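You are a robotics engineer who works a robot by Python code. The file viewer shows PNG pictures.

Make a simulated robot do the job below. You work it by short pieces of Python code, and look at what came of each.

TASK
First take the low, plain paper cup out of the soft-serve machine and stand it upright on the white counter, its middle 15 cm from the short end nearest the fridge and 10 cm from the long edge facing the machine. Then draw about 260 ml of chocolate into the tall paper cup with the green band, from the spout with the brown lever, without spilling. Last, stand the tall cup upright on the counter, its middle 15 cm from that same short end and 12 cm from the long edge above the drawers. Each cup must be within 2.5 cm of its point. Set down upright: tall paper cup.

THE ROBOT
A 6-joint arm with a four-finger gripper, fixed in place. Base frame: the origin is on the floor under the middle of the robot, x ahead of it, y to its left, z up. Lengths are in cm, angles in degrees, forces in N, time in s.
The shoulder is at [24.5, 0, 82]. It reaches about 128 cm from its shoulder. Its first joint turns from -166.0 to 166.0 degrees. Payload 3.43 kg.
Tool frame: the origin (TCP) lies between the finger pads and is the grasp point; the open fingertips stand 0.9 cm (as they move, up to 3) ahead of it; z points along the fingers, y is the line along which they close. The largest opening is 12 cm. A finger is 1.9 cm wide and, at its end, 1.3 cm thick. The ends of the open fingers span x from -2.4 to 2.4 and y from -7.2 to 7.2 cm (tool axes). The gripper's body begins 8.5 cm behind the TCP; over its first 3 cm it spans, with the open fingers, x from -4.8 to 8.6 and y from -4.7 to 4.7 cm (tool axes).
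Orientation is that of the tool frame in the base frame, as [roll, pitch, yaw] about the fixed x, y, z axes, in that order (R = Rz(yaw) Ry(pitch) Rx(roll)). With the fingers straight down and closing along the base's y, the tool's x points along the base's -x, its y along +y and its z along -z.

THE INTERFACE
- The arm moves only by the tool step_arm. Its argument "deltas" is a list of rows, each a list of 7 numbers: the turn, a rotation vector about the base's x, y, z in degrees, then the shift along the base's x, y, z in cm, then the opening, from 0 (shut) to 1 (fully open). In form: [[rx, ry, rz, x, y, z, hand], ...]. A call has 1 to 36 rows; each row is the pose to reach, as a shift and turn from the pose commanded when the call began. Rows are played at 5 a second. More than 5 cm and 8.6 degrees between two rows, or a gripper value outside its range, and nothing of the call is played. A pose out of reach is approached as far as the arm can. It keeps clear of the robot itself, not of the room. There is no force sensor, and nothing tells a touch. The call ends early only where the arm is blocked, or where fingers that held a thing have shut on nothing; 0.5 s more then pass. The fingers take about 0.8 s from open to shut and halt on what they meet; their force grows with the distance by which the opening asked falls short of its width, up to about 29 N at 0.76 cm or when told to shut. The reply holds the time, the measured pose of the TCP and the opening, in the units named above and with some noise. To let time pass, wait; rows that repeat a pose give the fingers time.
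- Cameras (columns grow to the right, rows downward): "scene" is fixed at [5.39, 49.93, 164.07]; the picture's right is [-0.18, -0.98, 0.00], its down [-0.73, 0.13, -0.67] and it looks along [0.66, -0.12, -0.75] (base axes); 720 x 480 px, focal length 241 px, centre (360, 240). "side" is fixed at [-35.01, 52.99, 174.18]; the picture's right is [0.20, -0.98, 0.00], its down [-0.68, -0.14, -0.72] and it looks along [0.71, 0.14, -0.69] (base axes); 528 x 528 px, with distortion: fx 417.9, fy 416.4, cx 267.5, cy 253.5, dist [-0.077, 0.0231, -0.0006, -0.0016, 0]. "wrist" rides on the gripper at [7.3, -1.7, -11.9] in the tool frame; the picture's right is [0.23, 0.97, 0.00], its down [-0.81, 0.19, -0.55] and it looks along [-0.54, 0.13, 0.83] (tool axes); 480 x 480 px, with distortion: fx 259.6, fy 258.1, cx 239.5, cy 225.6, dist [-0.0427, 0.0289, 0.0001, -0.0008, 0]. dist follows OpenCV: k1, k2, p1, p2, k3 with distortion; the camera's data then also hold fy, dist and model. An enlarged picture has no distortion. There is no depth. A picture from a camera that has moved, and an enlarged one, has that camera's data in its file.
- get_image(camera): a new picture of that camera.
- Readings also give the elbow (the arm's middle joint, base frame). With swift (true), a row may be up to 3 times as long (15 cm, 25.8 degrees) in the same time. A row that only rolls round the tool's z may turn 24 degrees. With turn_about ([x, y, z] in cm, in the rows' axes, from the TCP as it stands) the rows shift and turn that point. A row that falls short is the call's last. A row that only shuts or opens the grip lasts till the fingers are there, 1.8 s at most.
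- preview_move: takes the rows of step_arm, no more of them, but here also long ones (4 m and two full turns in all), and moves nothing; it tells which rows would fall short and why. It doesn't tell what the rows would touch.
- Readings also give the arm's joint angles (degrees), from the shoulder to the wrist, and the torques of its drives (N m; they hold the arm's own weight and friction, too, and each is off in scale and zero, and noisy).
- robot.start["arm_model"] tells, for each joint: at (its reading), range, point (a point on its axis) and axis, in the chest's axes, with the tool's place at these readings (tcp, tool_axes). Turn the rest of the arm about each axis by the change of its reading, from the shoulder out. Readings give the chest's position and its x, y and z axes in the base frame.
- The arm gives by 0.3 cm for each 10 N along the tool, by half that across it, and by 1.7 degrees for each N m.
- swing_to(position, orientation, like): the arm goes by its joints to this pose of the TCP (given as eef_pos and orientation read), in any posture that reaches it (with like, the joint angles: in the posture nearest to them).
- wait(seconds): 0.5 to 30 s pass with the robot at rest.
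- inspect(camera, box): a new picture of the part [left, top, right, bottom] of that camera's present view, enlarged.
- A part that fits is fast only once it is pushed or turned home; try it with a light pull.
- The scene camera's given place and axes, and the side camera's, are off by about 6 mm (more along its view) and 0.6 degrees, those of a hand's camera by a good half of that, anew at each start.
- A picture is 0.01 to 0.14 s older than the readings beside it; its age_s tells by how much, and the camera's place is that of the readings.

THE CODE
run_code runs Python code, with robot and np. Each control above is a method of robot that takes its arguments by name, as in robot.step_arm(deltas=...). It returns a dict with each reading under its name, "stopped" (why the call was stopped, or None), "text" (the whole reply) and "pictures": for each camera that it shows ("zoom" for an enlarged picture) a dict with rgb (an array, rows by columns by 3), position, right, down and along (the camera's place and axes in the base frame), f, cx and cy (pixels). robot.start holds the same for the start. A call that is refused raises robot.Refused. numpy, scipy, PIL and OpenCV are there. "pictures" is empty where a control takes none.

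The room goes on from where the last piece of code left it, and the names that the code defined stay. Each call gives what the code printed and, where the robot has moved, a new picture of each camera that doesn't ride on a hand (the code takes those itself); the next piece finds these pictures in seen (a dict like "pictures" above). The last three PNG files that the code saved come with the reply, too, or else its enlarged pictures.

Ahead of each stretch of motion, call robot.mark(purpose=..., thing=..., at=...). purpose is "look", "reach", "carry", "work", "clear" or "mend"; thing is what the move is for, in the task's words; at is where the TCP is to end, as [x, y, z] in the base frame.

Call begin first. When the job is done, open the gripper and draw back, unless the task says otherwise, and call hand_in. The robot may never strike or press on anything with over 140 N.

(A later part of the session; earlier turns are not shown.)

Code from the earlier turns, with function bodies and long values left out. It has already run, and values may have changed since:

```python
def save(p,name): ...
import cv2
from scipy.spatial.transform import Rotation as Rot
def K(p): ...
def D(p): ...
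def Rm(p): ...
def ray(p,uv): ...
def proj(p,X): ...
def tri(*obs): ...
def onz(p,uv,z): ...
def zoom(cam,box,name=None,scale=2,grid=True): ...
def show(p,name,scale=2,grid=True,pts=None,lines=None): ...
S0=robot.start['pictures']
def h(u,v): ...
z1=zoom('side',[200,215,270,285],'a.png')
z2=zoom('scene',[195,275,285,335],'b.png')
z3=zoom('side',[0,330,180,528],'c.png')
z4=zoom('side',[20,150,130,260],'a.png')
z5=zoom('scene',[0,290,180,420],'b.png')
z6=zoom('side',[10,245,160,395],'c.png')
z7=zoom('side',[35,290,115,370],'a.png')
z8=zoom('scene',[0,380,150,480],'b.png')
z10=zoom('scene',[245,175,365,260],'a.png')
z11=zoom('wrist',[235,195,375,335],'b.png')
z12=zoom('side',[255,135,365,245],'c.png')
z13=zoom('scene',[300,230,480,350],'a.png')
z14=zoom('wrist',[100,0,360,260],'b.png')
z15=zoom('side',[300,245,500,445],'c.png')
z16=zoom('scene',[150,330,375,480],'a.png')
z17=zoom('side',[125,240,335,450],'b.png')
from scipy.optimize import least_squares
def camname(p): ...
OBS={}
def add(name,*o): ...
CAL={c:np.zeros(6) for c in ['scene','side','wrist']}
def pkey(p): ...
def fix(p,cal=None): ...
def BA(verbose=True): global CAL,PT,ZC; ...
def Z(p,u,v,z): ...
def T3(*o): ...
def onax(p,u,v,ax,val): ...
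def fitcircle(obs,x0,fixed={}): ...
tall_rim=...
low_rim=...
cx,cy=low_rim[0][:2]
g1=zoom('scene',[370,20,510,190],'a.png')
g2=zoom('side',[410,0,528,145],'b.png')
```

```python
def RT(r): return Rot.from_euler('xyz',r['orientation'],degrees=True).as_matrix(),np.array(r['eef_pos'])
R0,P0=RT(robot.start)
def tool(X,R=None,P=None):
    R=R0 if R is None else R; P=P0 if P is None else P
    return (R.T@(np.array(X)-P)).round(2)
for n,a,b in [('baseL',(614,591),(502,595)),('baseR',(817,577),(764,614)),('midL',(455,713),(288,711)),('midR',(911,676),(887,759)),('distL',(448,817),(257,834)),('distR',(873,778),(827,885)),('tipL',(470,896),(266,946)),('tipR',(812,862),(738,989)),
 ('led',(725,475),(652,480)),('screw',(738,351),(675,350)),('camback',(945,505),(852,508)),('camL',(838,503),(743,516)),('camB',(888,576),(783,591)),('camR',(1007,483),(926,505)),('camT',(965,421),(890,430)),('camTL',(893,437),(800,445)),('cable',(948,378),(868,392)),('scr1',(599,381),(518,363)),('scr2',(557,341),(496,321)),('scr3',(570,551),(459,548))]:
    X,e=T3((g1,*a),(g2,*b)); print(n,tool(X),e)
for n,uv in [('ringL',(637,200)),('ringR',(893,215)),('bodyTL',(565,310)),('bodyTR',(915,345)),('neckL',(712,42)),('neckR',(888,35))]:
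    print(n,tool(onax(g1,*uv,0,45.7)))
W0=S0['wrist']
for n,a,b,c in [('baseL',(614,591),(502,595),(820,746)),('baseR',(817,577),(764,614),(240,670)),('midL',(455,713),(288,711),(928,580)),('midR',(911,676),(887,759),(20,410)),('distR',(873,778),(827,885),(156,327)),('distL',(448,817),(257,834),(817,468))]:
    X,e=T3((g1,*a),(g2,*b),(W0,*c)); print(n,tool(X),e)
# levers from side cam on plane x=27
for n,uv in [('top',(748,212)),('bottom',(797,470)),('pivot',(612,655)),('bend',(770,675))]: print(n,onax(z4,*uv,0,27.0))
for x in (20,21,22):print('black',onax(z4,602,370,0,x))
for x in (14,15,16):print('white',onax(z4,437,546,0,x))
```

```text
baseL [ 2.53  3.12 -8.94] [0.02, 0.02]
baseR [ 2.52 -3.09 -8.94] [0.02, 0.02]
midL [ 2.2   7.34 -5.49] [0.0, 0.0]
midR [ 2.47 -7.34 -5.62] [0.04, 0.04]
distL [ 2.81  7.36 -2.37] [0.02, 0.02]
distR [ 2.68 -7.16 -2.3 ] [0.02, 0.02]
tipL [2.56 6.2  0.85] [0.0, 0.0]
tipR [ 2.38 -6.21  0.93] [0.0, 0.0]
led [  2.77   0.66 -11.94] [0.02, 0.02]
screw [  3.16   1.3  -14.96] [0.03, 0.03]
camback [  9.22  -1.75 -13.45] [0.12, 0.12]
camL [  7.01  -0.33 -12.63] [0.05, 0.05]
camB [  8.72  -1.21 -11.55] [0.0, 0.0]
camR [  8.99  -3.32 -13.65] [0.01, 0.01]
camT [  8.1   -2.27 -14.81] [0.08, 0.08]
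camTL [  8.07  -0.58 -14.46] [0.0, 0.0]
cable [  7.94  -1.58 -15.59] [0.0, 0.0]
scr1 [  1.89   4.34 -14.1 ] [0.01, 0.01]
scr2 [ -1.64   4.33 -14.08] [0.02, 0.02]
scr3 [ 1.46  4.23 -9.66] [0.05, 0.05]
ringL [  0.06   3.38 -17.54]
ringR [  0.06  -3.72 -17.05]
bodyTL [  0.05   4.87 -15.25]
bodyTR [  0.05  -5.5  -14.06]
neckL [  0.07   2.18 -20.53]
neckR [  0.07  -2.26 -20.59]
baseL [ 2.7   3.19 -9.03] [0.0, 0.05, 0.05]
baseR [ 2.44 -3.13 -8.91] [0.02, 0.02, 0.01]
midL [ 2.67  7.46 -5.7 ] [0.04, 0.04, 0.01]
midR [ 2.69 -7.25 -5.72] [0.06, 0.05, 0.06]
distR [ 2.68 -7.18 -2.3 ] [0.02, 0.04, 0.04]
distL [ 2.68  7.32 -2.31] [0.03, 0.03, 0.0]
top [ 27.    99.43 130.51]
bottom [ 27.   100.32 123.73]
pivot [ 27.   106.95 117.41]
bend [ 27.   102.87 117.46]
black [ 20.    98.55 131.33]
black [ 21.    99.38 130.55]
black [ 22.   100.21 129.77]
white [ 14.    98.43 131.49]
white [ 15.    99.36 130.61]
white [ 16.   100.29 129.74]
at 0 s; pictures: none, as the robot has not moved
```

```python
from scipy.interpolate import PchipInterpolator, CubicSpline
def ORI(pitch,yaw=0,roll=0):
    # fingers toward +y, pitched down, camera on top; yaw about base z; roll about tool z
    t=np.radians(pitch); z=np.array([0,np.cos(t),-np.sin(t)]); x=np.array([0,np.sin(t),np.cos(t)]); y=np.cross(z,x)
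    return Rot.from_euler('z',yaw,degrees=True).as_matrix()@np.c_[x,y,z]@Rot.from_euler('z',roll,degrees=True).as_matrix()
print(ORI(90,90).round(2),R0.round(2))
# state: x,y,z,pitch,yaw,roll,opening(cm)
CUR=np.array([45.7,30.18,138.42,90,90,0,12.]); 
def path(wps,v=3.5,w=6.5,ramp=3,start=None):
    W=np.array([CUR if start is None else start]+[list(q) for q in wps],float)
    def cost(a,b):
        return max(np.linalg.norm(a[:3]-b[:3])/v,np.degrees(Rot.from_matrix(ORI(*a[3:6])@ORI(*b[3:6]).T).magnitude())/w,abs(a[6]-b[6])/2.5,1e-6)
    s=np.r_[0,np.cumsum([cost(a,b) for a,b in zip(W,W[1:])])]
    f=PchipInterpolator(s,W); ss=np.linspace(0,s[-1],300); Q=f(ss)
    c=np.r_[0,np.cumsum([cost(a,b) for a,b in zip(Q,Q[1:])])]
    n=1
    while True:
        k=np.arange(n)+.5; sp=np.minimum(1,np.minimum(k,n-k)/ramp) if ramp else np.ones(n)
        if sp.sum()>=c[-1]: break
        n+=1
    return f(np.interp(np.cumsum(sp)/sp.sum()*c[-1],c,ss))
def rows(Q,start=None):
    c=CUR if start is None else np.array(start,float); Rc=ORI(*c[3:6])
    return [[*map(float,np.degrees(Rot.from_matrix(ORI(*q[3:6])@Rc.T).as_rotvec())),*map(float,q[:3]-c[:3]),float(np.clip(q[6]/12,0,1))] for q in np.array(Q,float)]
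LOG=[]
def play(Q,quiet=False):
    global CUR,LAST
    Q=np.array(Q,float); assert len(Q)<=36,len(Q)
    r=robot.step_arm(deltas=rows(Q)); LAST=r; CUR=Q[-1].copy(); LOG.append((CUR.copy(),{k:v for k,v in r.items() if k!='pictures'}))
    R,P=RT(r)
    if not quiet or r['stopped']:
        print('t',r['t'],'n',len(Q),'stopped',r['stopped'],'pos',P,'err',(P-CUR[:3]).round(2),'rot err',np.degrees(Rot.from_matrix(R@ORI(*CUR[3:6]).T).as_rotvec()).round(1),'open',r['opening'])
        print('  joints',r['joint angles'],'torques',r['joint torques'])
    if r['stopped']: print(r['text']); raise RuntimeError('stopped')
    return r
def go(wps,**k): return play(path(wps,**k))
print('LL',onax(z6,333,541,1,102.4),'LU',onax(z6,248,338,1,102.0))
for n,p,L in [('M',z8,[(578,372),(440,680),(262,560)]),('Mfront',z8,[(594,382),(508,632),(445,685),(370,560)]),('Mside',z6,[(532,165),(610,170),(546,291)]),('LL',z6,[(268,485),(362,482),(288,630)]),('RL',z5,[(790,230),(650,298),(735,388)])]:
    print(n,[onax(p,u,v,1,103.3) for u,v in L])
for x in (-6,-4,-2,0): print('glass',onax(z3,490,585,0,x),onax(z3,40,0,0,x))
print(robot.preview_move(deltas=rows([[30,66,120,62,0,0,12],[18,87,102.5,11,3,0,12],[15,103,99,28,0,0,12],[14.8,110.3,93,33,0,0,12]]))['text'])
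```

```text
[[-1.  0. -0.]
 [ 0.  1.  0.]
 [ 0.  0. -1.]] [[-1.  0. -0.]
 [ 0.  1.  0.]
 [ 0.  0. -1.]]
LL [  4.16 102.4  110.37] LU [  4.7  102.   118.51]
M [array([ 20.24, 103.3 , 108.4 ]), array([ 15.72, 103.3 , 107.96]), array([ 17.24, 103.3 , 112.2 ])]
Mfront [array([ 20.12, 103.3 , 107.98]), array([ 16.41, 103.3 , 107.14]), array([ 15.65, 103.3 , 107.81]), array([ 17.31, 103.3 , 110.38])]
Mside [array([ 17.53, 103.3 , 111.9 ]), array([ 20.55, 103.3 , 108.65]), array([ 15.94, 103.3 , 107.77])]
LL [array([  4.01, 103.3 , 112.85]), array([  6.65, 103.3 , 109.67]), array([  2.23, 103.3 , 108.55])]
RL [array([ 38.64, 103.3 , 109.5 ]), array([ 35.28, 103.3 , 112.47]), array([ 34.07, 103.3 , 108.59])]
glass [ -6.   102.99  77.64] [ -6.   102.66 122.08]
glass [ -4.   106.46  70.89] [ -4.   106.11 118.44]
glass [ -2.   109.94  64.15] [ -2.   109.57 114.8 ]
glass [  0.   113.42  57.41] [  0.   113.02 111.17]
would fall short: row 2, 3, 4 (row 2: joint 6 at its end (1 is at the shoulder); short by 8.7 cm and 15.0 degrees; another posture of the arm reaches the last pose)
at 0 s; pictures: scene, side
```

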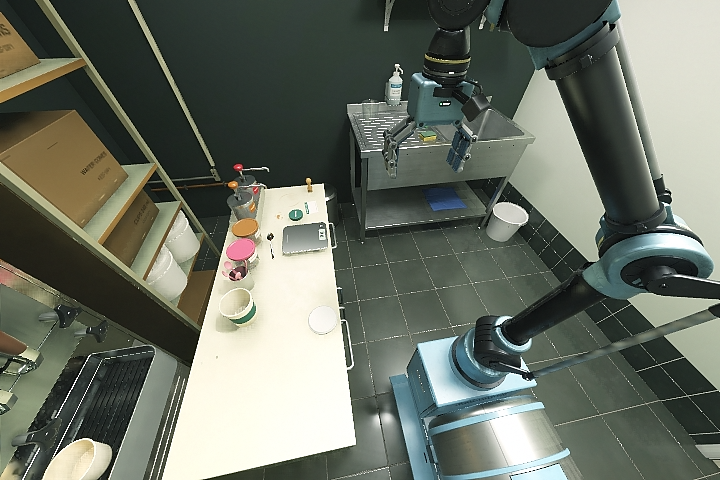

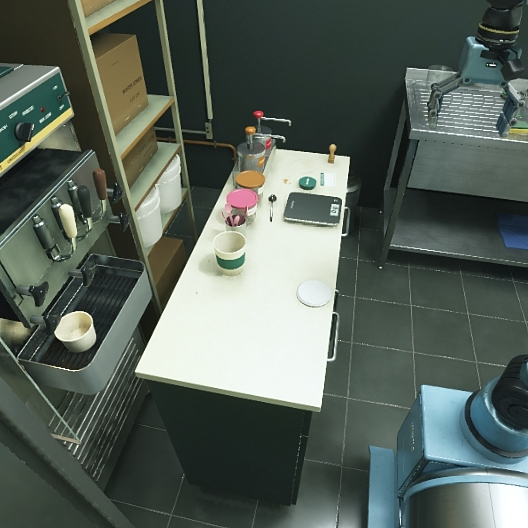

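```python
def ORI(pitch,yaw=0,roll=0):
    # fingers toward +y, pitched down, camera underneath
    t=np.radians(pitch); z=np.array([0,np.cos(t),-np.sin(t)]); x=-np.array([0,np.sin(t),np.cos(t)]); y=np.cross(z,x)
    return Rot.from_euler('z',yaw,degrees=True).as_matrix()@np.c_[x,y,z]@Rot.from_euler('z',roll,degrees=True).as_matrix()
CUR=np.array([45.7,30.18,138.42,90,-90,0,12.]); assert np.allclose(ORI(*CUR[3:6]),R0,atol=.01)
pv=robot.preview_move(deltas=rows([[28,64,122,58,-35,0,12],[15,94,102,30,0,0,12],[14.8,110.3,93,30,0,0,12],[22.8,82,96,30,0,0,12],[44.8,79,96,30,0,0,12],[27,110.3,93,30,0,0,12],[27,99,127,0,0,0,12],[22.8,62,96,30,0,0,12]]))['text']; print(pv)
Q=path([[28,64,122,58,-35,0,12],[15,94,102,30,0,0,12]],v=4.2,w=7)
pv=robot.preview_move(deltas=rows(Q))['text']; print(len(Q),pv)
if 'would fall short' not in pv:
    robot.mark(purpose='reach',thing='low, plain paper cup',at=[14.8,110.3,93])
    play(Q)
    w1=robot.get_image(camera='wrist')['pictures']['wrist']; show(w1,'a.png')
```

```text
every row is in reach
23 every row is in reach
t 5.8 n 23 stopped None pos [ 14.94  93.97 102.03] err [-0.06 -0.03  0.03] rot err [0.  0.1 0.1] open 11.95
  joints [-98.8, 25.4, 0.0, 106.6, -15.6, 31.2, 17.3] torques [-1.43, -34.64, 1.82, -21.97, -0.37, -1.48, -0.27]
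at 6 s; pictures: scene, side, a.png
```

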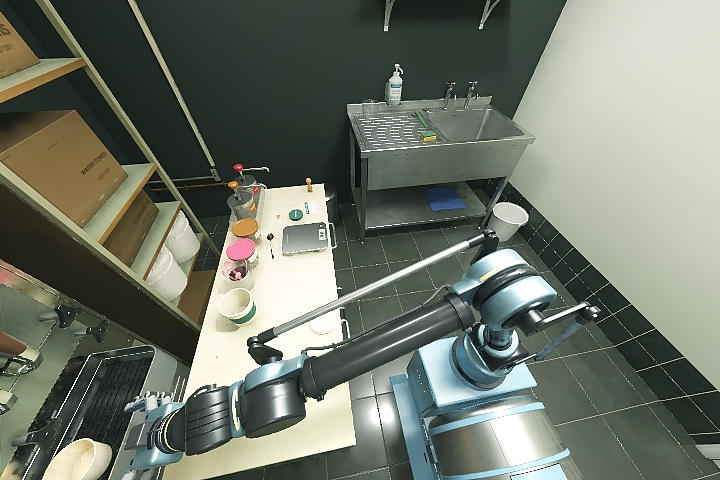

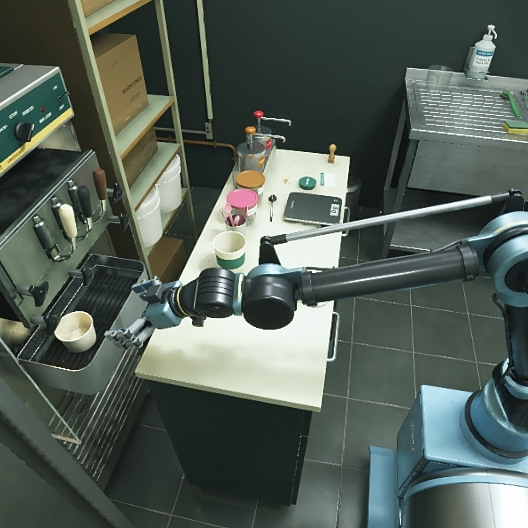

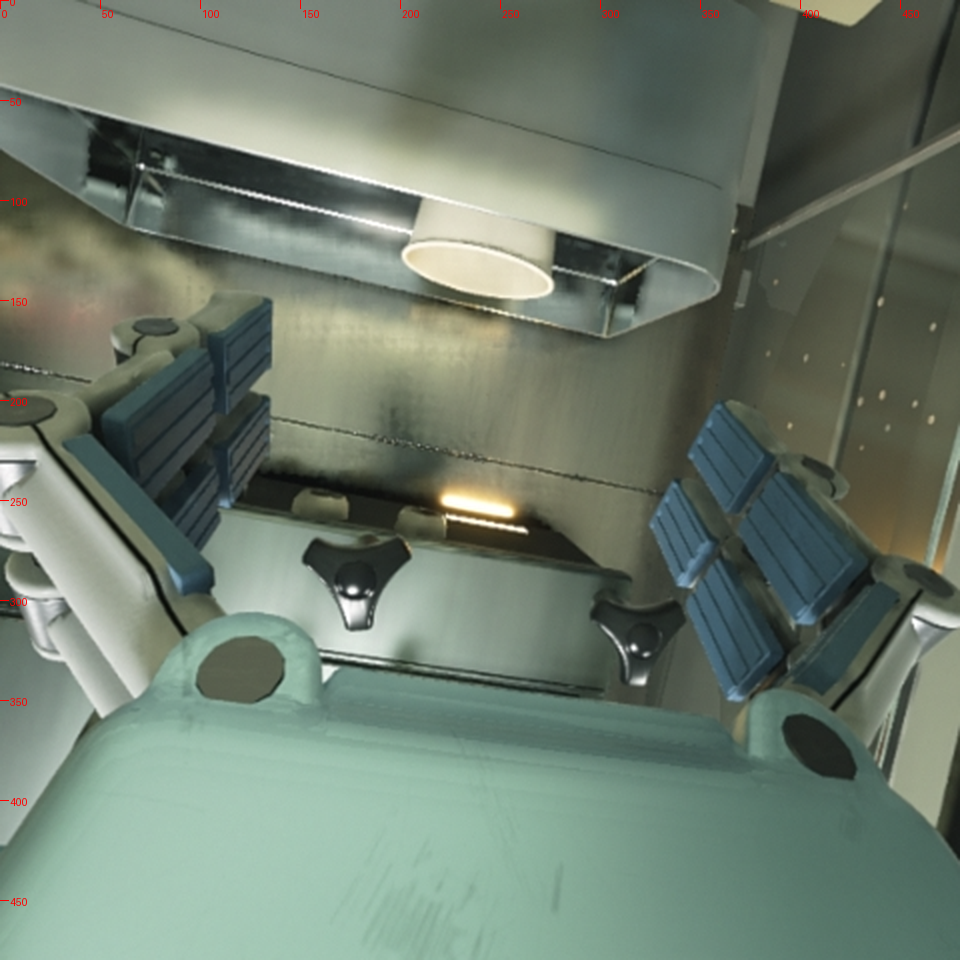

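```python
r1=LAST
w1a=zoom('wrist',[100,200,260,330],'a.png')
w1b=zoom('wrist',[180,50,380,190],'b.png')
g4=zoom('side',[95,255,215,375],'c.png')
```

```text
at 6 s; pictures: a.png, b.png, c.png
```

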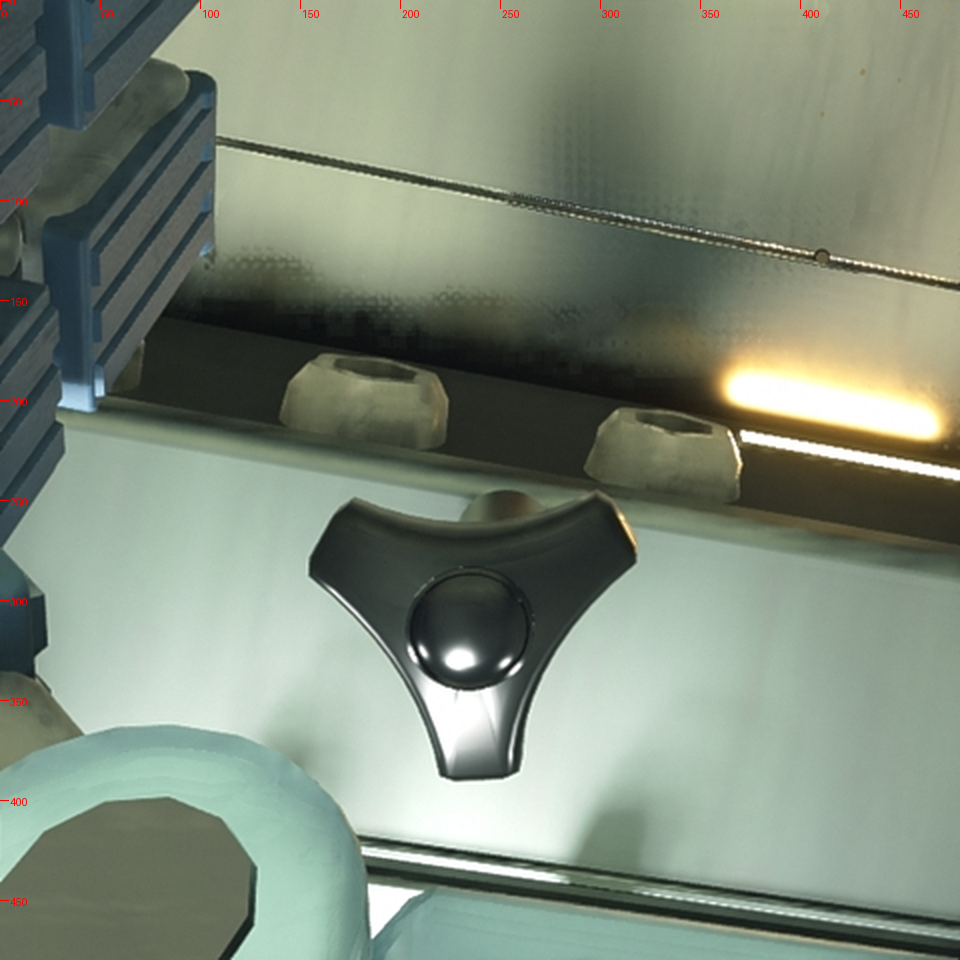

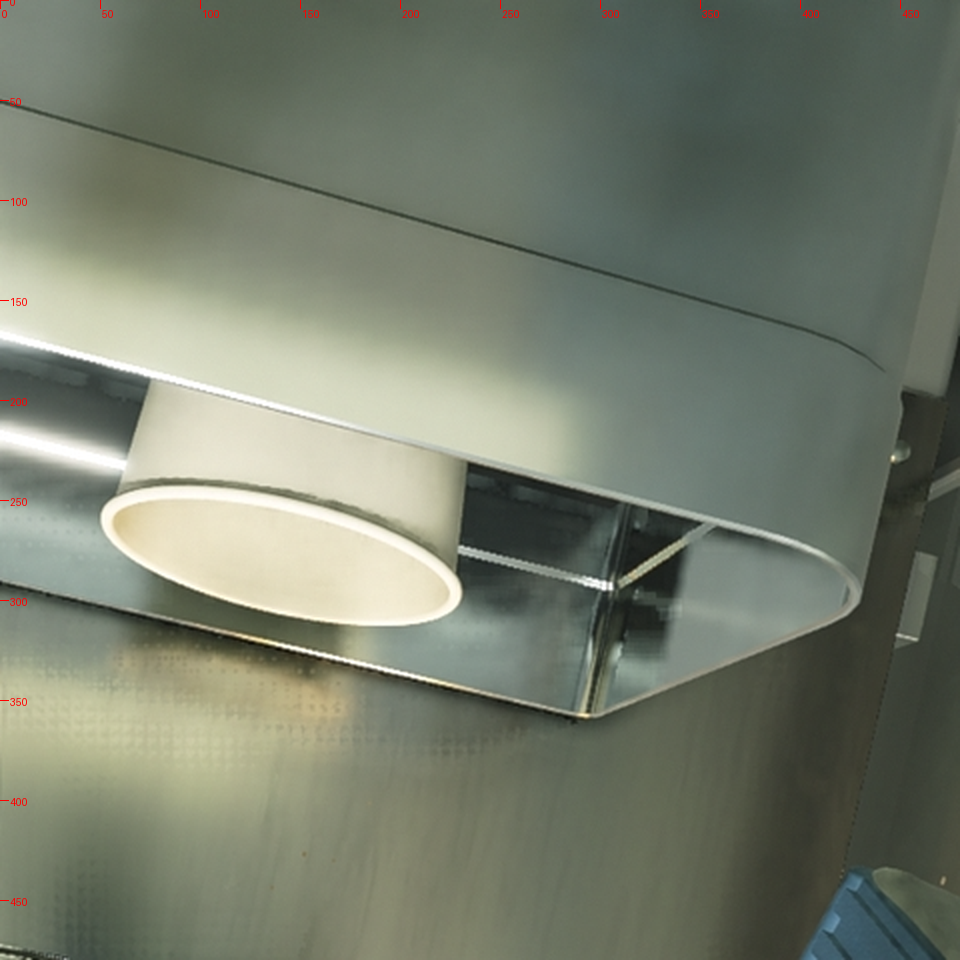

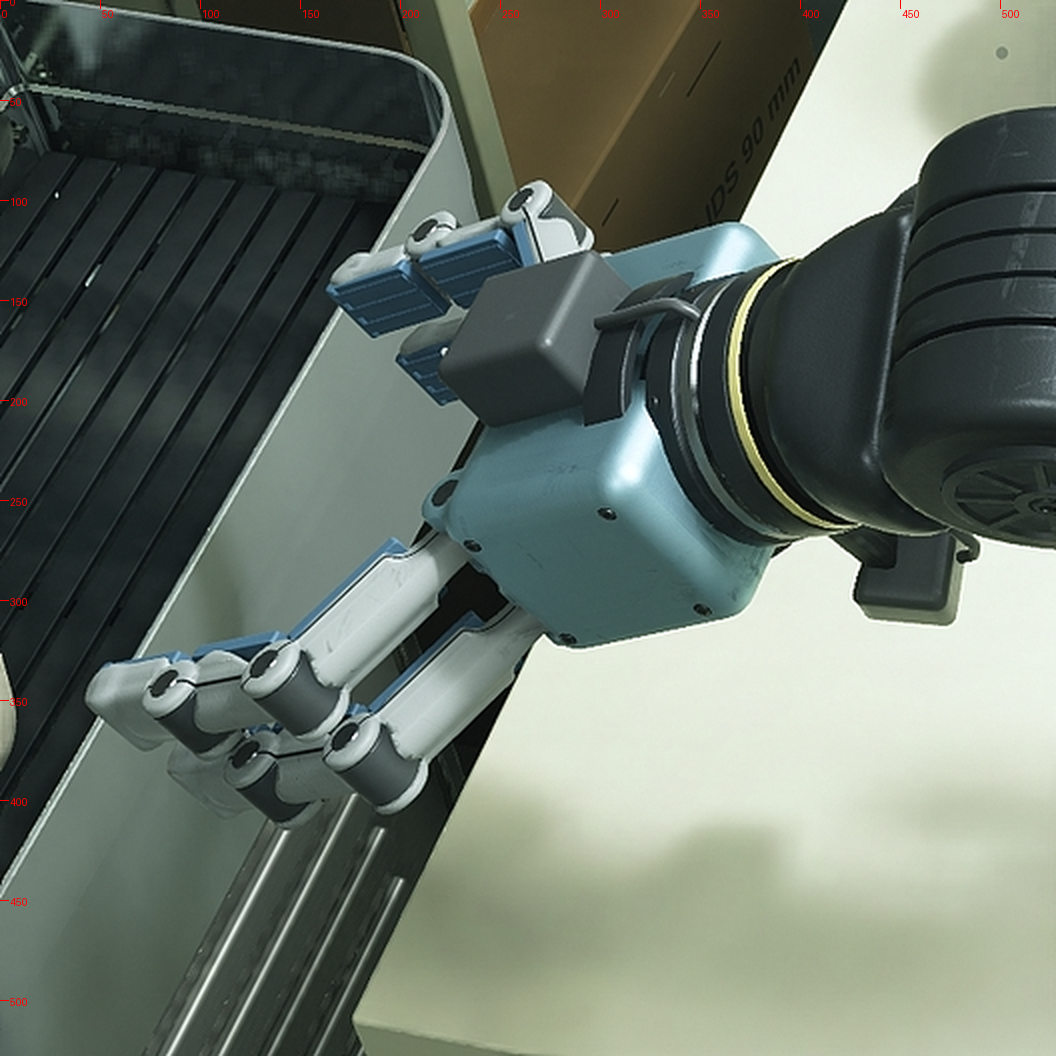

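```python
g5=zoom('scene',[105,380,240,475],'a.png')
w1c=zoom('wrist',[0,10,200,180],'b.png')
w1d=zoom('wrist',[270,240,390,360],'c.png')
```

```text
at 6 s; pictures: a.png, b.png, c.png
```

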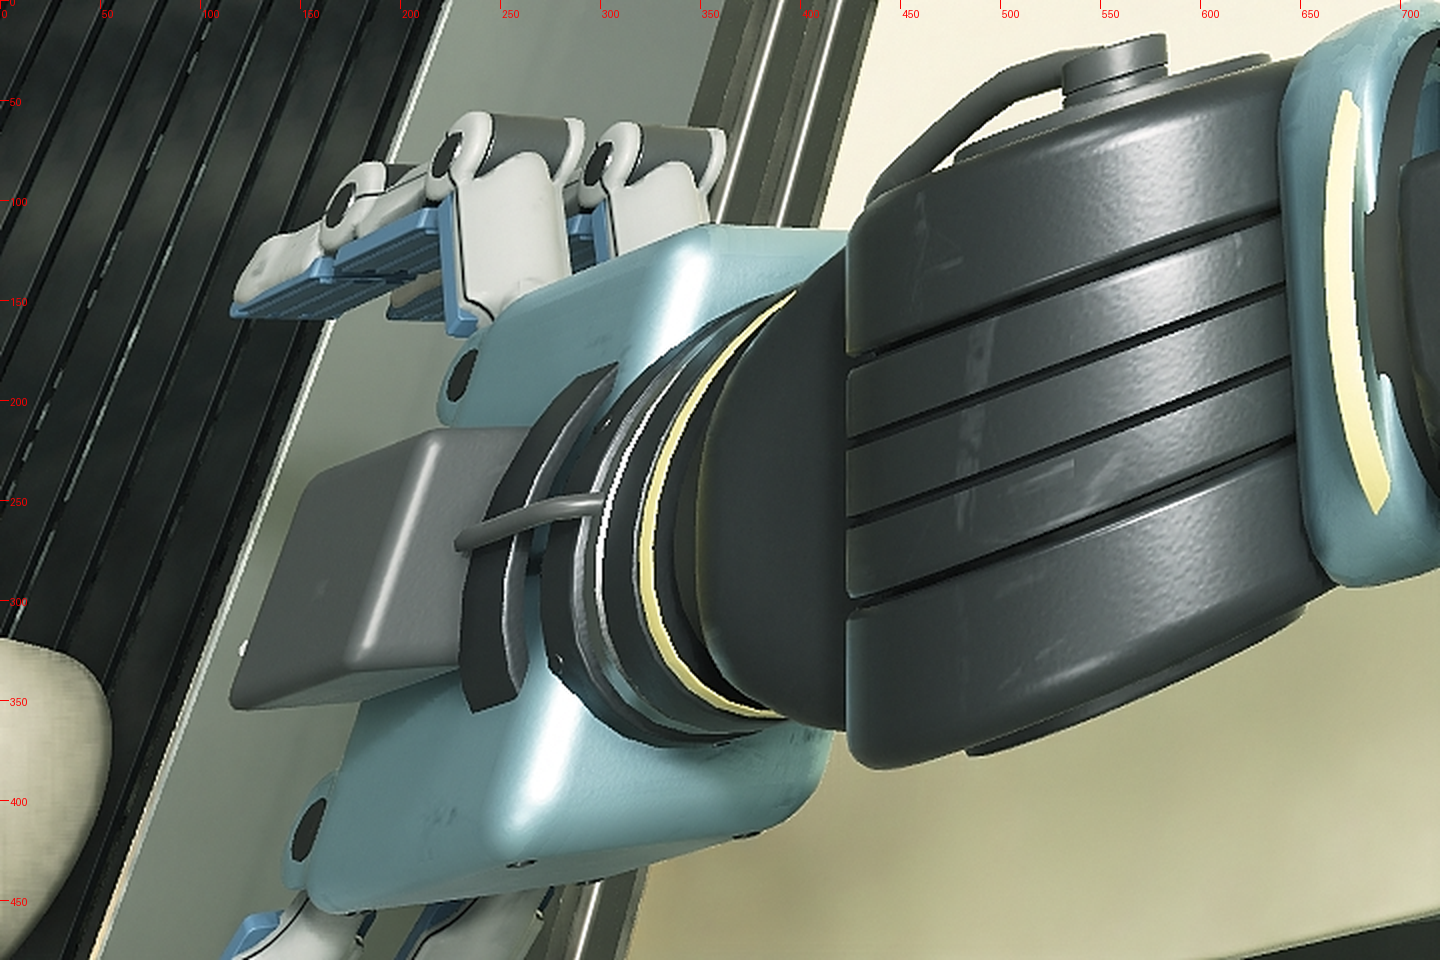

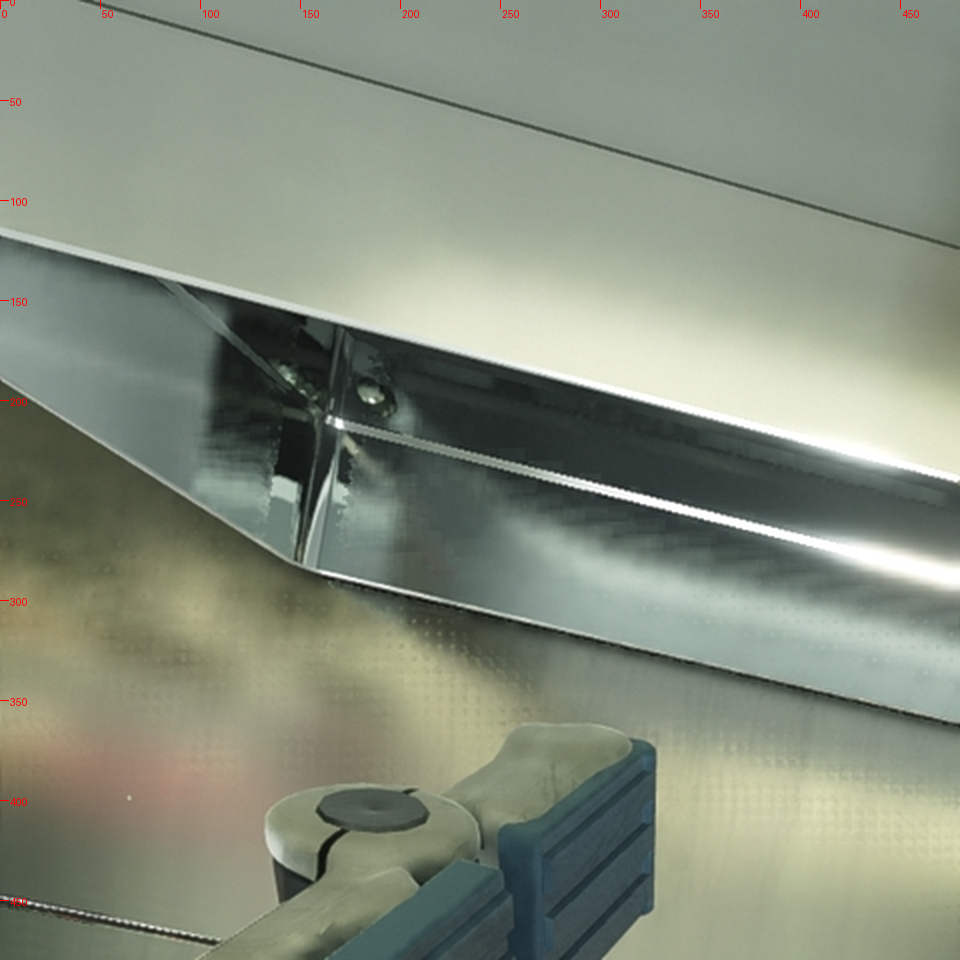

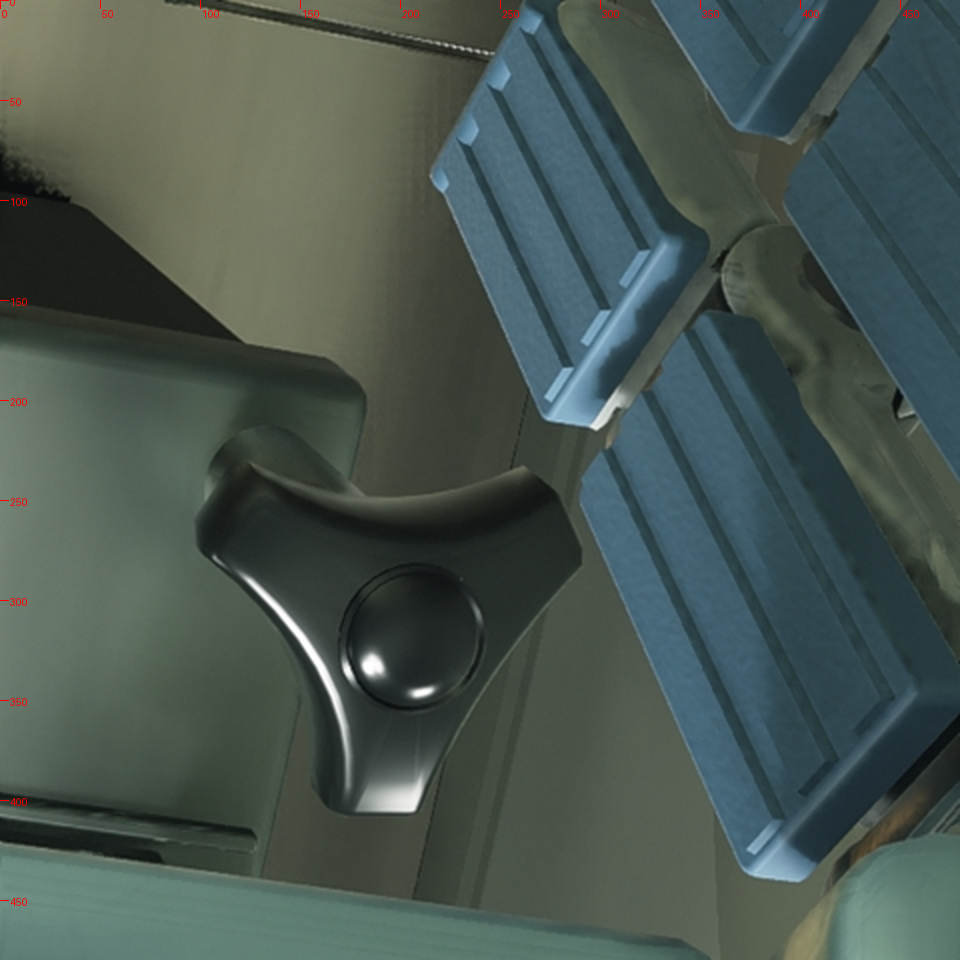

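```python
R1,P1=RT(r1)
add('knobM',(w1a,470,629)); add('knobLL',(w1d,412,637),(z7,282,438),(z6,333,541))
add('trayBL',(w1b,592,716),(z6,59,789)); add('trayBR',(w1c,303,567))
add('screwT',(w1c,370,393),(z5,762,553))
BA()
for n,a,b in [('box near top',(546,347),(360,668)),('box far top',(592,254),(435,432)),('box front near',(440,372),(231,703)),('box front far',(487,282),(316,478)),('baseL',(445,492),(309,829)),('cable',(599,323),(461,543)),('mid',(523,200),(446,155)),('dist',(425,234),(340,205))]:
    X,e=T3((g4,*a),(g5,*b)); print(n,tool(X,R1,P1),e)
print('box foot',tool(onax(g4,487,426,0,13.5),R1,P1))
lowobs=[(z7,[(274,565),(310,622),(370,655),(440,664),(530,650),(620,610),(700,545),(750,465),(758,405),(735,340),(670,299),(590,289),(500,305),(420,342)]),
 (z8,[(415,950),(450,860),(520,765),(610,672),(700,607),(770,575),(830,567),(890,595),(916,670),(900,760),(850,855),(780,945)]),(w1b,[(107,518),(140,495),(200,491),(290,502),(380,530),(440,565),(455,595),(420,620),(350,622),(250,605),(160,572)])]
print('low',fitcircle(lowobs,[12,110,98,4.5]))
for y in (101,101.5,102): print('rim front',y,[onax(p,u,v,1,y) for p,u,v in [(w1b,100,363),(w1b,600,492),(w1c,200,287),(z6,600,780),(z6,800,425),(z5,1120,550),(z5,975,940)]])
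for y in (110,111,112): print('spout',onax(w1a,376,369,1,y),onax(w1a,674,421,1,y),'knob tips',onax(w1a,352,498,1,103.3),onax(w1a,598,492,1,103.3),'door',onax(w1a,500,462,1,108.5))
print('glass', [onax(w1,750,245,0,x) for x in (-4,-5,-6)],[onax(w1,958,135,0,x) for x in (-4,-5,-6)])
```

```text
rms 0.39697322707806415 zc,tiles [ 89.93 150.96  35.22  30.29  -0.06] [0.18 0.42 0.43 0.06 0.12]
scene [-0.15 -0.15  0.43 -0.02 -0.01  0.43]
side [-0.26 -0.07  0.08 -0.04 -0.13  0.53]
wrist [-0.06  0.08  0.09 -0.2  -0.1  -0.05]
C_farR [112.69  49.78  89.93] [0.3  0.28 0.18]
C_card1 [98.83 59.98 89.94] [0.26 0.26 0.18]
C_card2 [90.41 59.1  89.93] [0.23 0.24 0.18]
C_stain [89.82 69.93 89.94] [0.23 0.24 0.18]
T [79.73 52.98 91.99] [0.26 0.22 0.24]
zero [73.92 53.19 91.75] [0.23 0.21 0.23]
C_nearR [ 7.9  49.95 89.92] [0.14 0.13 0.18]
C_spot1 [33.48 85.96 89.93] [0.15 0.17 0.18]
C_spot2 [32.56 89.83 89.94] [0.15 0.17 0.18]
C_spot3 [45.79 86.38 89.94] [0.16 0.18 0.18]
C_nearL [ 7.93 92.27 89.93] [0.16 0.17 0.18]
knobRU [ 36.17 101.84 118.19] [0.18 0.18 0.19]
knobRL [ 36.2  102.27 109.92] [0.18 0.18 0.2 ]
knobM [ 17.88 102.25 109.33] [0.15 0.13 0.17]
trayBR [ 38.88 118.62  93.03] [0.2  0.21 0.19]
knobLL [  4.3  102.28 110.01] [0.15 0.13 0.18]
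trayBL [  3.76 118.59  92.99] [0.16 0.17 0.18]
screwT [ 37.71 118.54  87.85] [0.2  0.26 0.22]
box near top [ -4.46   1.9  -13.35] [0.0, 0.0]
box far top [ -4.34  -1.21 -13.01] [0.03, 0.03]
box front near [-4.5   1.77 -9.94] [0.03, 0.03]
box front far [-4.35 -1.23 -9.67] [0.01, 0.01]
baseL [-2.33  3.38 -9.08] [0.01, 0.01]
cable [ -3.56   0.37 -13.38] [0.03, 0.03]
mid [-2.32 -7.02 -5.88] [0.04, 0.04]
dist [-2.21 -7.01 -2.24] [0.05, 0.05]
box foot [-2.32  1.46 -9.37]
low (array([ 14.88, 110.56,  92.92,   4.39]), np.float64(0.084))
rim front 101 [array([ 19.02, 101.  ,  93.14]), array([ 10.26, 101.  ,  93.12]), array([ 30.76, 101.  ,  93.17]), array([  7.39, 101.  ,  93.47]), array([ 22.33, 101.  ,  93.85]), array([ 33.27, 101.  ,  93.32]), array([ 21.68, 101.  ,  93.39])]
rim front 101.5 [array([ 19.08, 101.5 ,  92.94]), array([ 10.12, 101.5 ,  92.92]), array([ 31.1 , 101.5 ,  92.97]), array([  7.82, 101.5 ,  92.63]), array([ 22.92, 101.5 ,  93.02]), array([ 33.54, 101.5 ,  92.63]), array([ 21.83, 101.5 ,  92.7 ])]
rim front 102 [array([ 19.14, 102.  ,  92.74]), array([  9.97, 102.  ,  92.72]), array([ 31.44, 102.  ,  92.77]), array([  8.26, 102.  ,  91.79]), array([ 23.52, 102.  ,  92.18]), array([ 33.81, 102.  ,  91.94]), array([ 21.99, 102.  ,  92.02])]
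spout [ 21.05 110.   107.29] [ 15.25 110.   107.24] knob tips [ 20.04 103.3  108.01] [ 16.46 103.3  107.27] door [ 18.31 108.5  108.3 ]
spout [ 21.2  111.   107.48] [ 15.21 111.   107.43] knob tips [ 20.04 103.3  108.01] [ 16.46 103.3  107.27] door [ 18.31 108.5  108.3 ]
spout [ 21.35 112.   107.66] [ 15.17 112.   107.61] knob tips [ 20.04 103.3  108.01] [ 16.46 103.3  107.27] door [ 18.31 108.5  108.3 ]
glass [array([ -4. , 115.3,  84.9]), array([ -5.  , 117.02,  84.08]), array([ -6.  , 118.75,  83.27])] [array([ -4.  , 100.97,  84.79]), array([ -5.  , 102.  ,  83.97]), array([ -6.  , 103.03,  83.15])]
at 6 s; pictures: none, as the robot has not moved
```

```python
def boxpts(lo,hi,st=.5):
    g=[np.linspace(a,b,max(2,int((b-a)/st)+2)) for a,b in zip(lo,hi)]; P=np.stack(np.meshgrid(*g,indexing='ij'),-1)
    m=np.ones(P.shape[:3],bool); m[1:-1,1:-1,1:-1]=False; return P[m]
def ring(r,z,n=40): a=np.linspace(0,2*np.pi,n); return np.c_[r*np.cos(a),r*np.sin(a),np.full(n,z)]
def grip_pts(op):
    ym=op/2+1.3; zm=-8.95+np.sqrt(5.35**2-(ym-3.1)**2); L=[]
    for s in (1,-1):
        P=boxpts([-2.45,op/2,zm+3.3],[2.45,op/2+1.5,zm+6.6]); P2=boxpts([-2.6,op/2,zm-.9],[2.6,op/2+2.2,zm+4.2])
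        P3=np.concatenate([boxpts([-2.5,-.7,-.7],[2.5,.7,.7],1)+[0,3.1+(ym-3.1)*t,-8.95+(zm+8.95)*t] for t in np.linspace(0,1,6)])
        L.append(np.r_[P,P2,P3]*[1,s,1])
    return {'fingers':np.concatenate(L),'body':boxpts([-2.75,-4.7,-15],[2.75,4.7,-8.3]),'box':boxpts([-4.8,-1.8,-13.6],[-2.7,1.9,-9.4]),
      'cam':np.r_[boxpts([6,-3.4,-15.8],[9.5,0,-11]),boxpts([2.7,-2,-14.5],[7,0,-12.5])],'wrist':np.concatenate([ring(3.8,z) for z in (-15,-17,-19)]+[boxpts([-4.8,-4.8,-30],[4.8,4.8,-20.5],1.5)])}
def sdbox(P,lo,hi):
    c=(np.array(lo)+hi)/2; q=np.abs(P-c)-(np.array(hi)-lo)/2; return np.linalg.norm(np.maximum(q,0),axis=1)+np.minimum(q.max(1),0)
def sdcyl(P,c,r,ax,lo,hi):
    o=[i for i in range(3) if i!=ax]; q=np.c_[np.linalg.norm(P[:,o]-c,axis=1)-r,np.abs(P[:,ax]-(lo+hi)/2)-(hi-lo)/2]; return np.linalg.norm(np.maximum(q,0),axis=1)+np.minimum(q.max(1),0)
OB={'trayF':lambda P:sdbox(P,[3.5,101.2,83],[39,101.6,93.15]),'trayL':lambda P:sdbox(P,[3.4,101.2,83],[3.8,119,93.15]),'trayR':lambda P:sdbox(P,[38.7,101.2,83],[39.1,119,93.15]),
'back':lambda P:sdbox(P,[-4,118.4,0],[47,150,150]),'door':lambda P:sdbox(P,[2.5,107.3,108.2],[39.5,125,129]),'glass':lambda P:sdbox(P,[-30,99,80],[-3.5,130,180]),'shelf':lambda P:sdbox(P,[47,102,0],[130,150,200]),
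'counter':lambda P:sdbox(P,[7.8,50,0],[112.6,92.4,90])}
for n,(x,y,z) in {'kM':(17.85,102.2,109.35),'kRL':(36.2,102.2,109.95),'kLL':(4.3,102.2,110),'kRU':(36.2,101.8,118.2),'kLU':(4.8,101.8,118.3)}.items():
    OB[n]=lambda P,x=x,y=y,z=z:np.minimum(sdcyl(P,[x,z],2.8,1,y,y+2.2),sdcyl(P,[x,z],1,1,y,108))
for i,x in enumerate((15.2,21.2,27.2)):
    OB['sp%d'%i]=lambda P,x=x:sdcyl(P,[x,111],1.6,2,107.3,109)
    OB['lv%d'%i]=lambda P,x=x:np.minimum.reduce([sdbox(P,[x-1,101.8,116.3],[x+1,108,119]),sdbox(P,[x-1,100.1,118],[x+1,102,124]),sdcyl(P,[x,99.6],1.6,2,123,130.5)])
def cup_pts(H): return np.concatenate([ring(3.68+(4.38-3.68)*t,H*t) for t in np.linspace(0,1,12)]+[ring(4.52,H),ring(3,0),ring(2,0),ring(1,0)])
def clear(Q,held=None,skip=(),extra={},top=5,start=None):
    Q=np.array(Q,float); 
    if len(Q)>1: Q=np.concatenate([np.linspace(a,b,3,endpoint=False) for a,b in zip(Q,Q[1:])]+[Q[-1:]])
    best={}
    for q in Q:
        G=grip_pts(q[6]); R=ORI(*q[3:6])
        if held is not None: G['held']=held
        for g,P in G.items():
            W=P@R.T+q[:3]
            for n,f in {**OB,**extra}.items():
                if n in skip or (g,n) in skip: continue
                d=f(W).min()
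                if d<best.get((g,n),(99,))[0]: best[g,n]=(round(d,2),q.round(1))
    for k,v in sorted(best.items(),key=lambda kv:kv[1][0])[:top]: print('  ',k,*v)
for p,z in [(25,93.5),(28,93),(30,92.6),(33,92.2),(36,91.5),(40,90.5)]:
    print(p,z); g=np.array([14.8,110.0,z,p,0,0,11]); clear([g],top=2)
    held=(cup_pts(6.2)+[14.8,110.6,86.9]-g[:3])@ORI(p); g[6]=8.5
    Q=path([g+[0,-.3,1.5,0,0,0,0],g+[0,-3,5.5,0,0,0,0],g+[0,-6,7.8,0,0,0,0],g+[0,-14,8.5,0,0,0,0]],v=1.5,start=g); clear(Q,held,top=3)
```

```text
25 93.5
   ('cam', 'counter') 1.12 [ 14.8 110.   93.5  25.    0.    0.   11. ]
   ('fingers', 'trayF') 1.37 [ 14.8 110.   93.5  25.    0.    0.   11. ]
   ('box', 'kM') 0.9 [ 14.8 108.   97.9  25.    0.    0.    8.5]
   ('held', 'trayF') 1.06 [ 14.8 105.4 100.6  25.    0.    0.    8.5]
   ('cam', 'counter') 1.31 [ 14.8 110.   93.7  25.    0.    0.    8.5]
28 93
   ('fingers', 'trayF') 1.31 [ 14.8 110.   93.   28.    0.    0.   11. ]
   ('body', 'trayF') 1.32 [ 14.8 110.   93.   28.    0.    0.   11. ]
   ('box', 'kM') 0.7 [ 14.8 107.7  97.7  28.    0.    0.    8.5]
   ('held', 'trayF') 1.06 [ 14.8 105.4 100.1  28.    0.    0.    8.5]
   ('fingers', 'trayF') 1.5 [ 14.8 110.   93.2  28.    0.    0.    8.5]
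30 92.6
   ('body', 'trayF') 1.22 [ 14.8 110.   92.6  30.    0.    0.   11. ]
   ('fingers', 'trayF') 1.23 [ 14.8 110.   92.6  30.    0.    0.   11. ]
   ('box', 'kM') 0.63 [ 14.8 107.4  97.7  30.    0.    0.    8.5]
   ('held', 'trayF') 1.06 [ 14.8 105.4  99.7  30.    0.    0.    8.5]
   ('fingers', 'trayF') 1.42 [ 14.8 110.   92.8  30.    0.    0.    8.5]
33 92.2
   ('body', 'trayF') 1.26 [ 14.8 110.   92.2  33.    0.    0.   11. ]
   ('fingers', 'trayF') 1.28 [ 14.8 110.   92.2  33.    0.    0.   11. ]
   ('box', 'kM') 0.38 [ 14.8 107.4  97.3  33.    0.    0.    8.5]
   ('held', 'trayF') 1.06 [ 14.8 105.4  99.3  33.    0.    0.    8.5]
   ('fingers', 'trayF') 1.46 [ 14.8 110.   92.4  33.    0.    0.    8.5]
36 91.5
   ('body', 'trayF') 1.01 [ 14.8 110.   91.5  36.    0.    0.   11. ]
   ('fingers', 'trayF') 1.14 [ 14.8 110.   91.5  36.    0.    0.   11. ]
   ('box', 'kM') 0.29 [ 14.8 106.7  97.3  36.    0.    0.    8.5]
   ('held', 'trayF') 1.06 [ 14.8 105.4  98.6  36.    0.    0.    8.5]
   ('body', 'trayF') 1.24 [ 14.8 110.   91.7  36.    0.    0.    8.5]
40 90.5
   ('body', 'trayF') 0.64 [ 14.8 110.   90.5  40.    0.    0.   11. ]
   ('fingers', 'trayF') 0.87 [ 14.8 110.   90.5  40.    0.    0.   11. ]
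   ('box', 'kM') 0.28 [ 14.8 106.1  97.   40.    0.    0.    8.5]
   ('body', 'trayF') 0.85 [ 14.8 110.   90.7  40.    0.    0.    8.5]
   ('fingers', 'trayF') 1.03 [ 14.8 110.   90.7  40.    0.    0.    8.5]
at 6 s; pictures: none, as the robot has not moved
```

```python
GL=np.array([14.95,110.0,92.2,33,0,0,11.5])
Q=path([[14.95,103.5,97.2,32,0,0,11.5],GL],v=2.2); clear(Q,top=3)
g=GL.copy(); heldL=(cup_pts(6.2)+[14.95,110.6,86.9]-g[:3])@ORI(33); g[6]=8.7
Q2=path([g+[-.2,-.3,1.5,0,0,0,0],g+[-2.3,-2.8,5.2,0,0,0,0],g+[-2.8,-6,7.9,0,0,0,0],g+[-1,-14,8.5,0,0,0,0]],v=1.5,start=g); clear(Q2,heldL,top=5)
robot.mark(purpose='reach',thing='low, plain paper cup',at=list(GL[:3]))
play(Q)
w2=robot.get_image(camera='wrist')['pictures']['wrist']; show(w2,'a.png')
s2=zoom('side',[35,280,175,400],'b.png')
```

```text
('body', 'trayF') 1.26 [ 15.  110.   92.2  33.    0.    0.   11.5]
   ('fingers', 'trayF') 1.28 [ 15.  110.   92.2  33.    0.    0.   11.5]
   ('cam', 'counter') 1.94 [ 15.  110.   92.2  33.    0.    0.   11.5]
   ('held', 'trayF') 1.12 [ 12.3 105.5  99.2  33.    0.    0.    8.7]
   ('box', 'kM') 1.46 [ 13.9 108.8  95.4  33.    0.    0.    8.7]
   ('fingers', 'trayF') 1.47 [ 14.9 110.   92.4  33.    0.    0.    8.7]
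   ('body', 'trayF') 1.51 [ 14.9 110.   92.4  33.    0.    0.    8.7]
   ('fingers', 'kM') 1.79 [ 12.2 105.1  99.5  33.    0.    0.    8.7]
t 8.8 n 12 stopped None pos [ 14.77 109.83  92.49] err [-0.18 -0.17  0.29] rot err [ 0.2 -0.6 -0.3] open 11.68
  joints [-97.2, 47.9, 0.0, 102.4, -12.8, 33.8, 13.7] torques [-0.9, -43.29, 1.62, -20.5, 0.27, -0.77, -0.11]
at 9 s; pictures: scene, side, a.png, b.png
```

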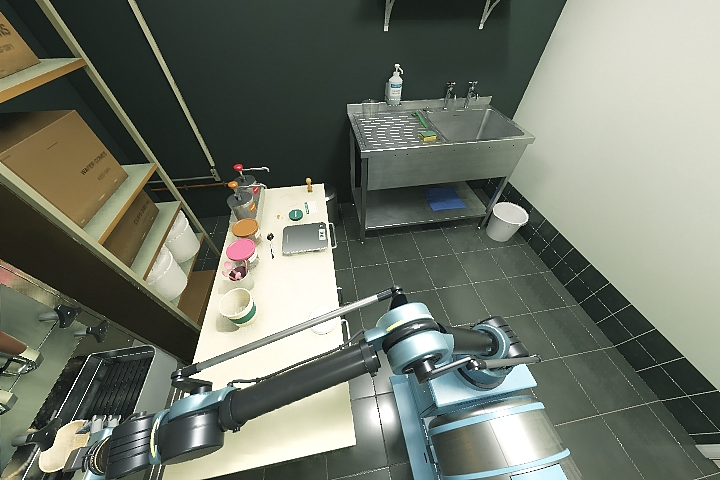

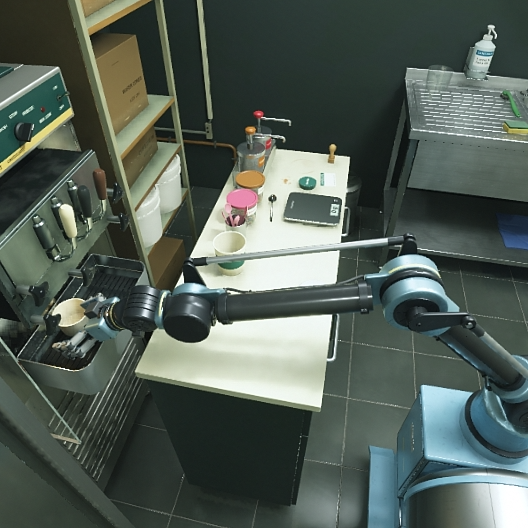

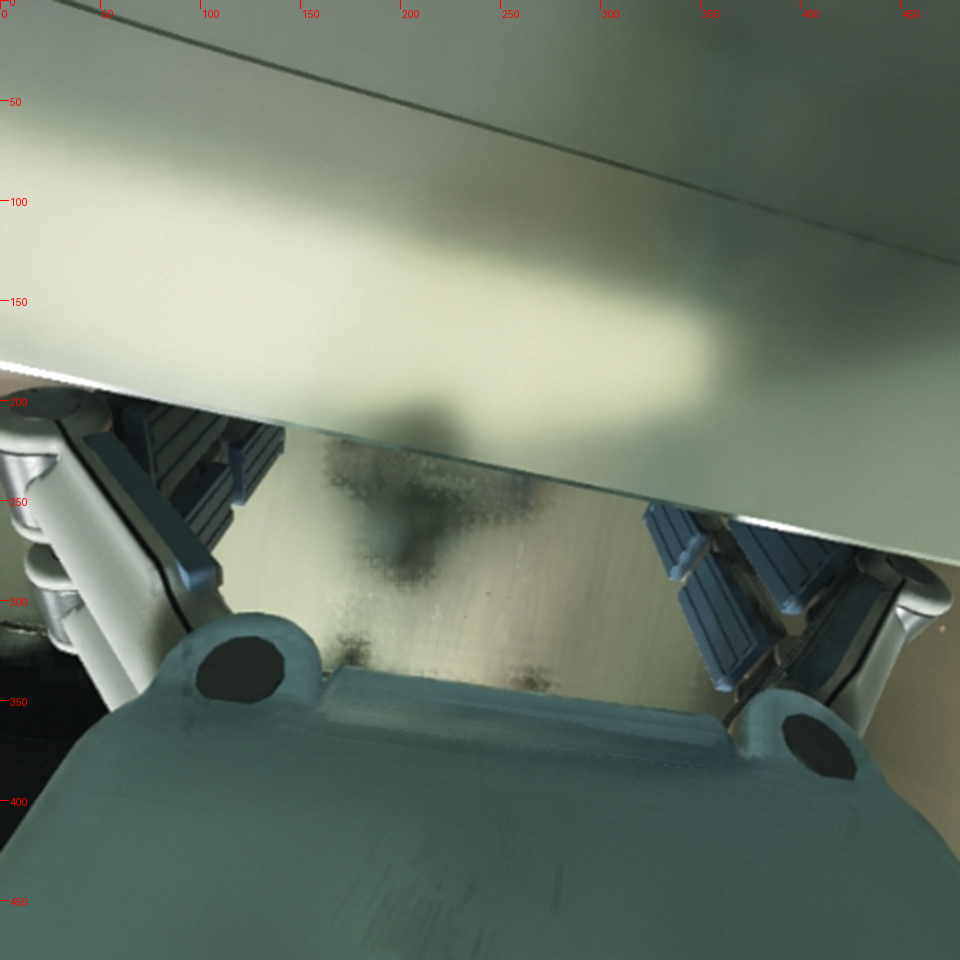

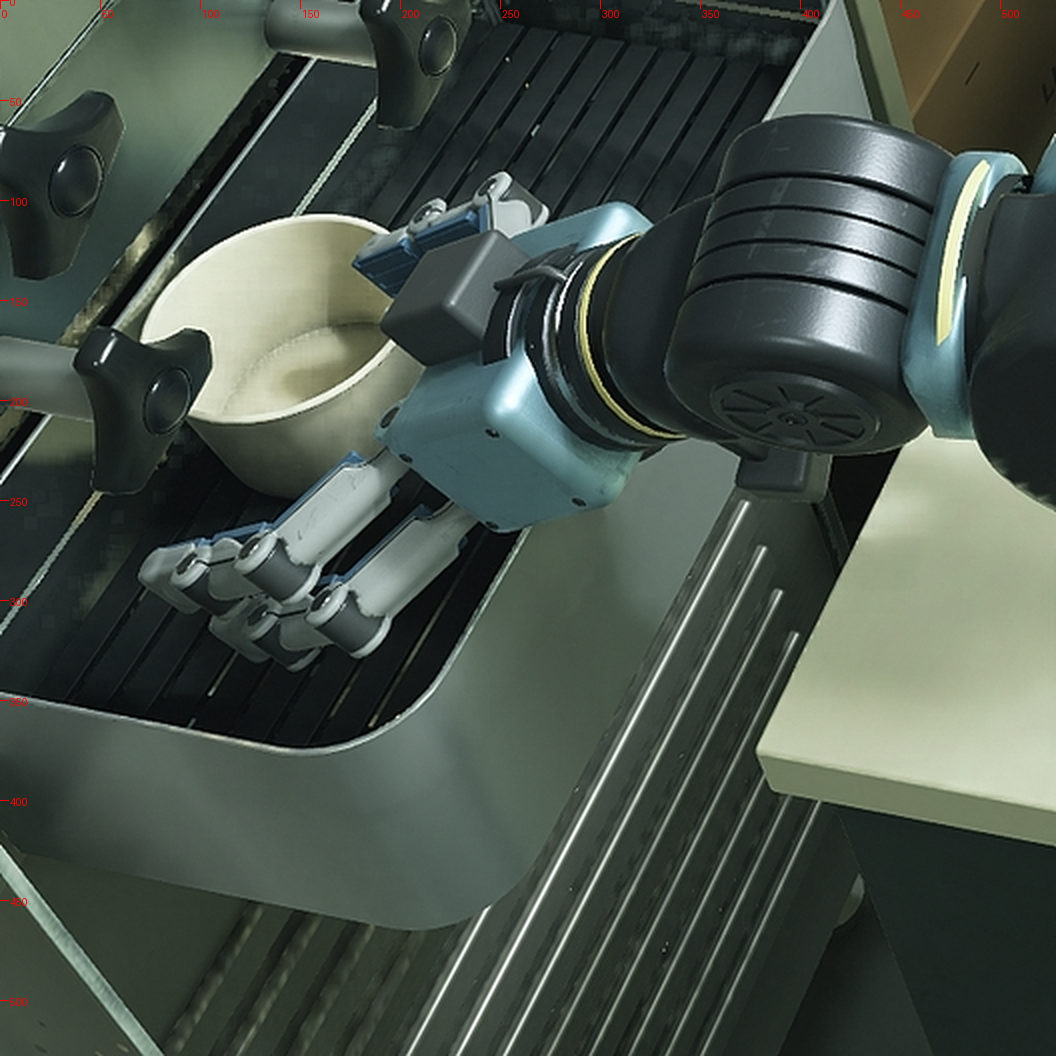

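```python
r2=LAST
s3=zoom('side',[40,280,110,365],'a.png')
s4=zoom('scene',[20,400,130,480],'b.png')
print(robot.get_image(camera='side')['text'])
```

```text
taken
at 9 s; pictures: a.png, b.png
```

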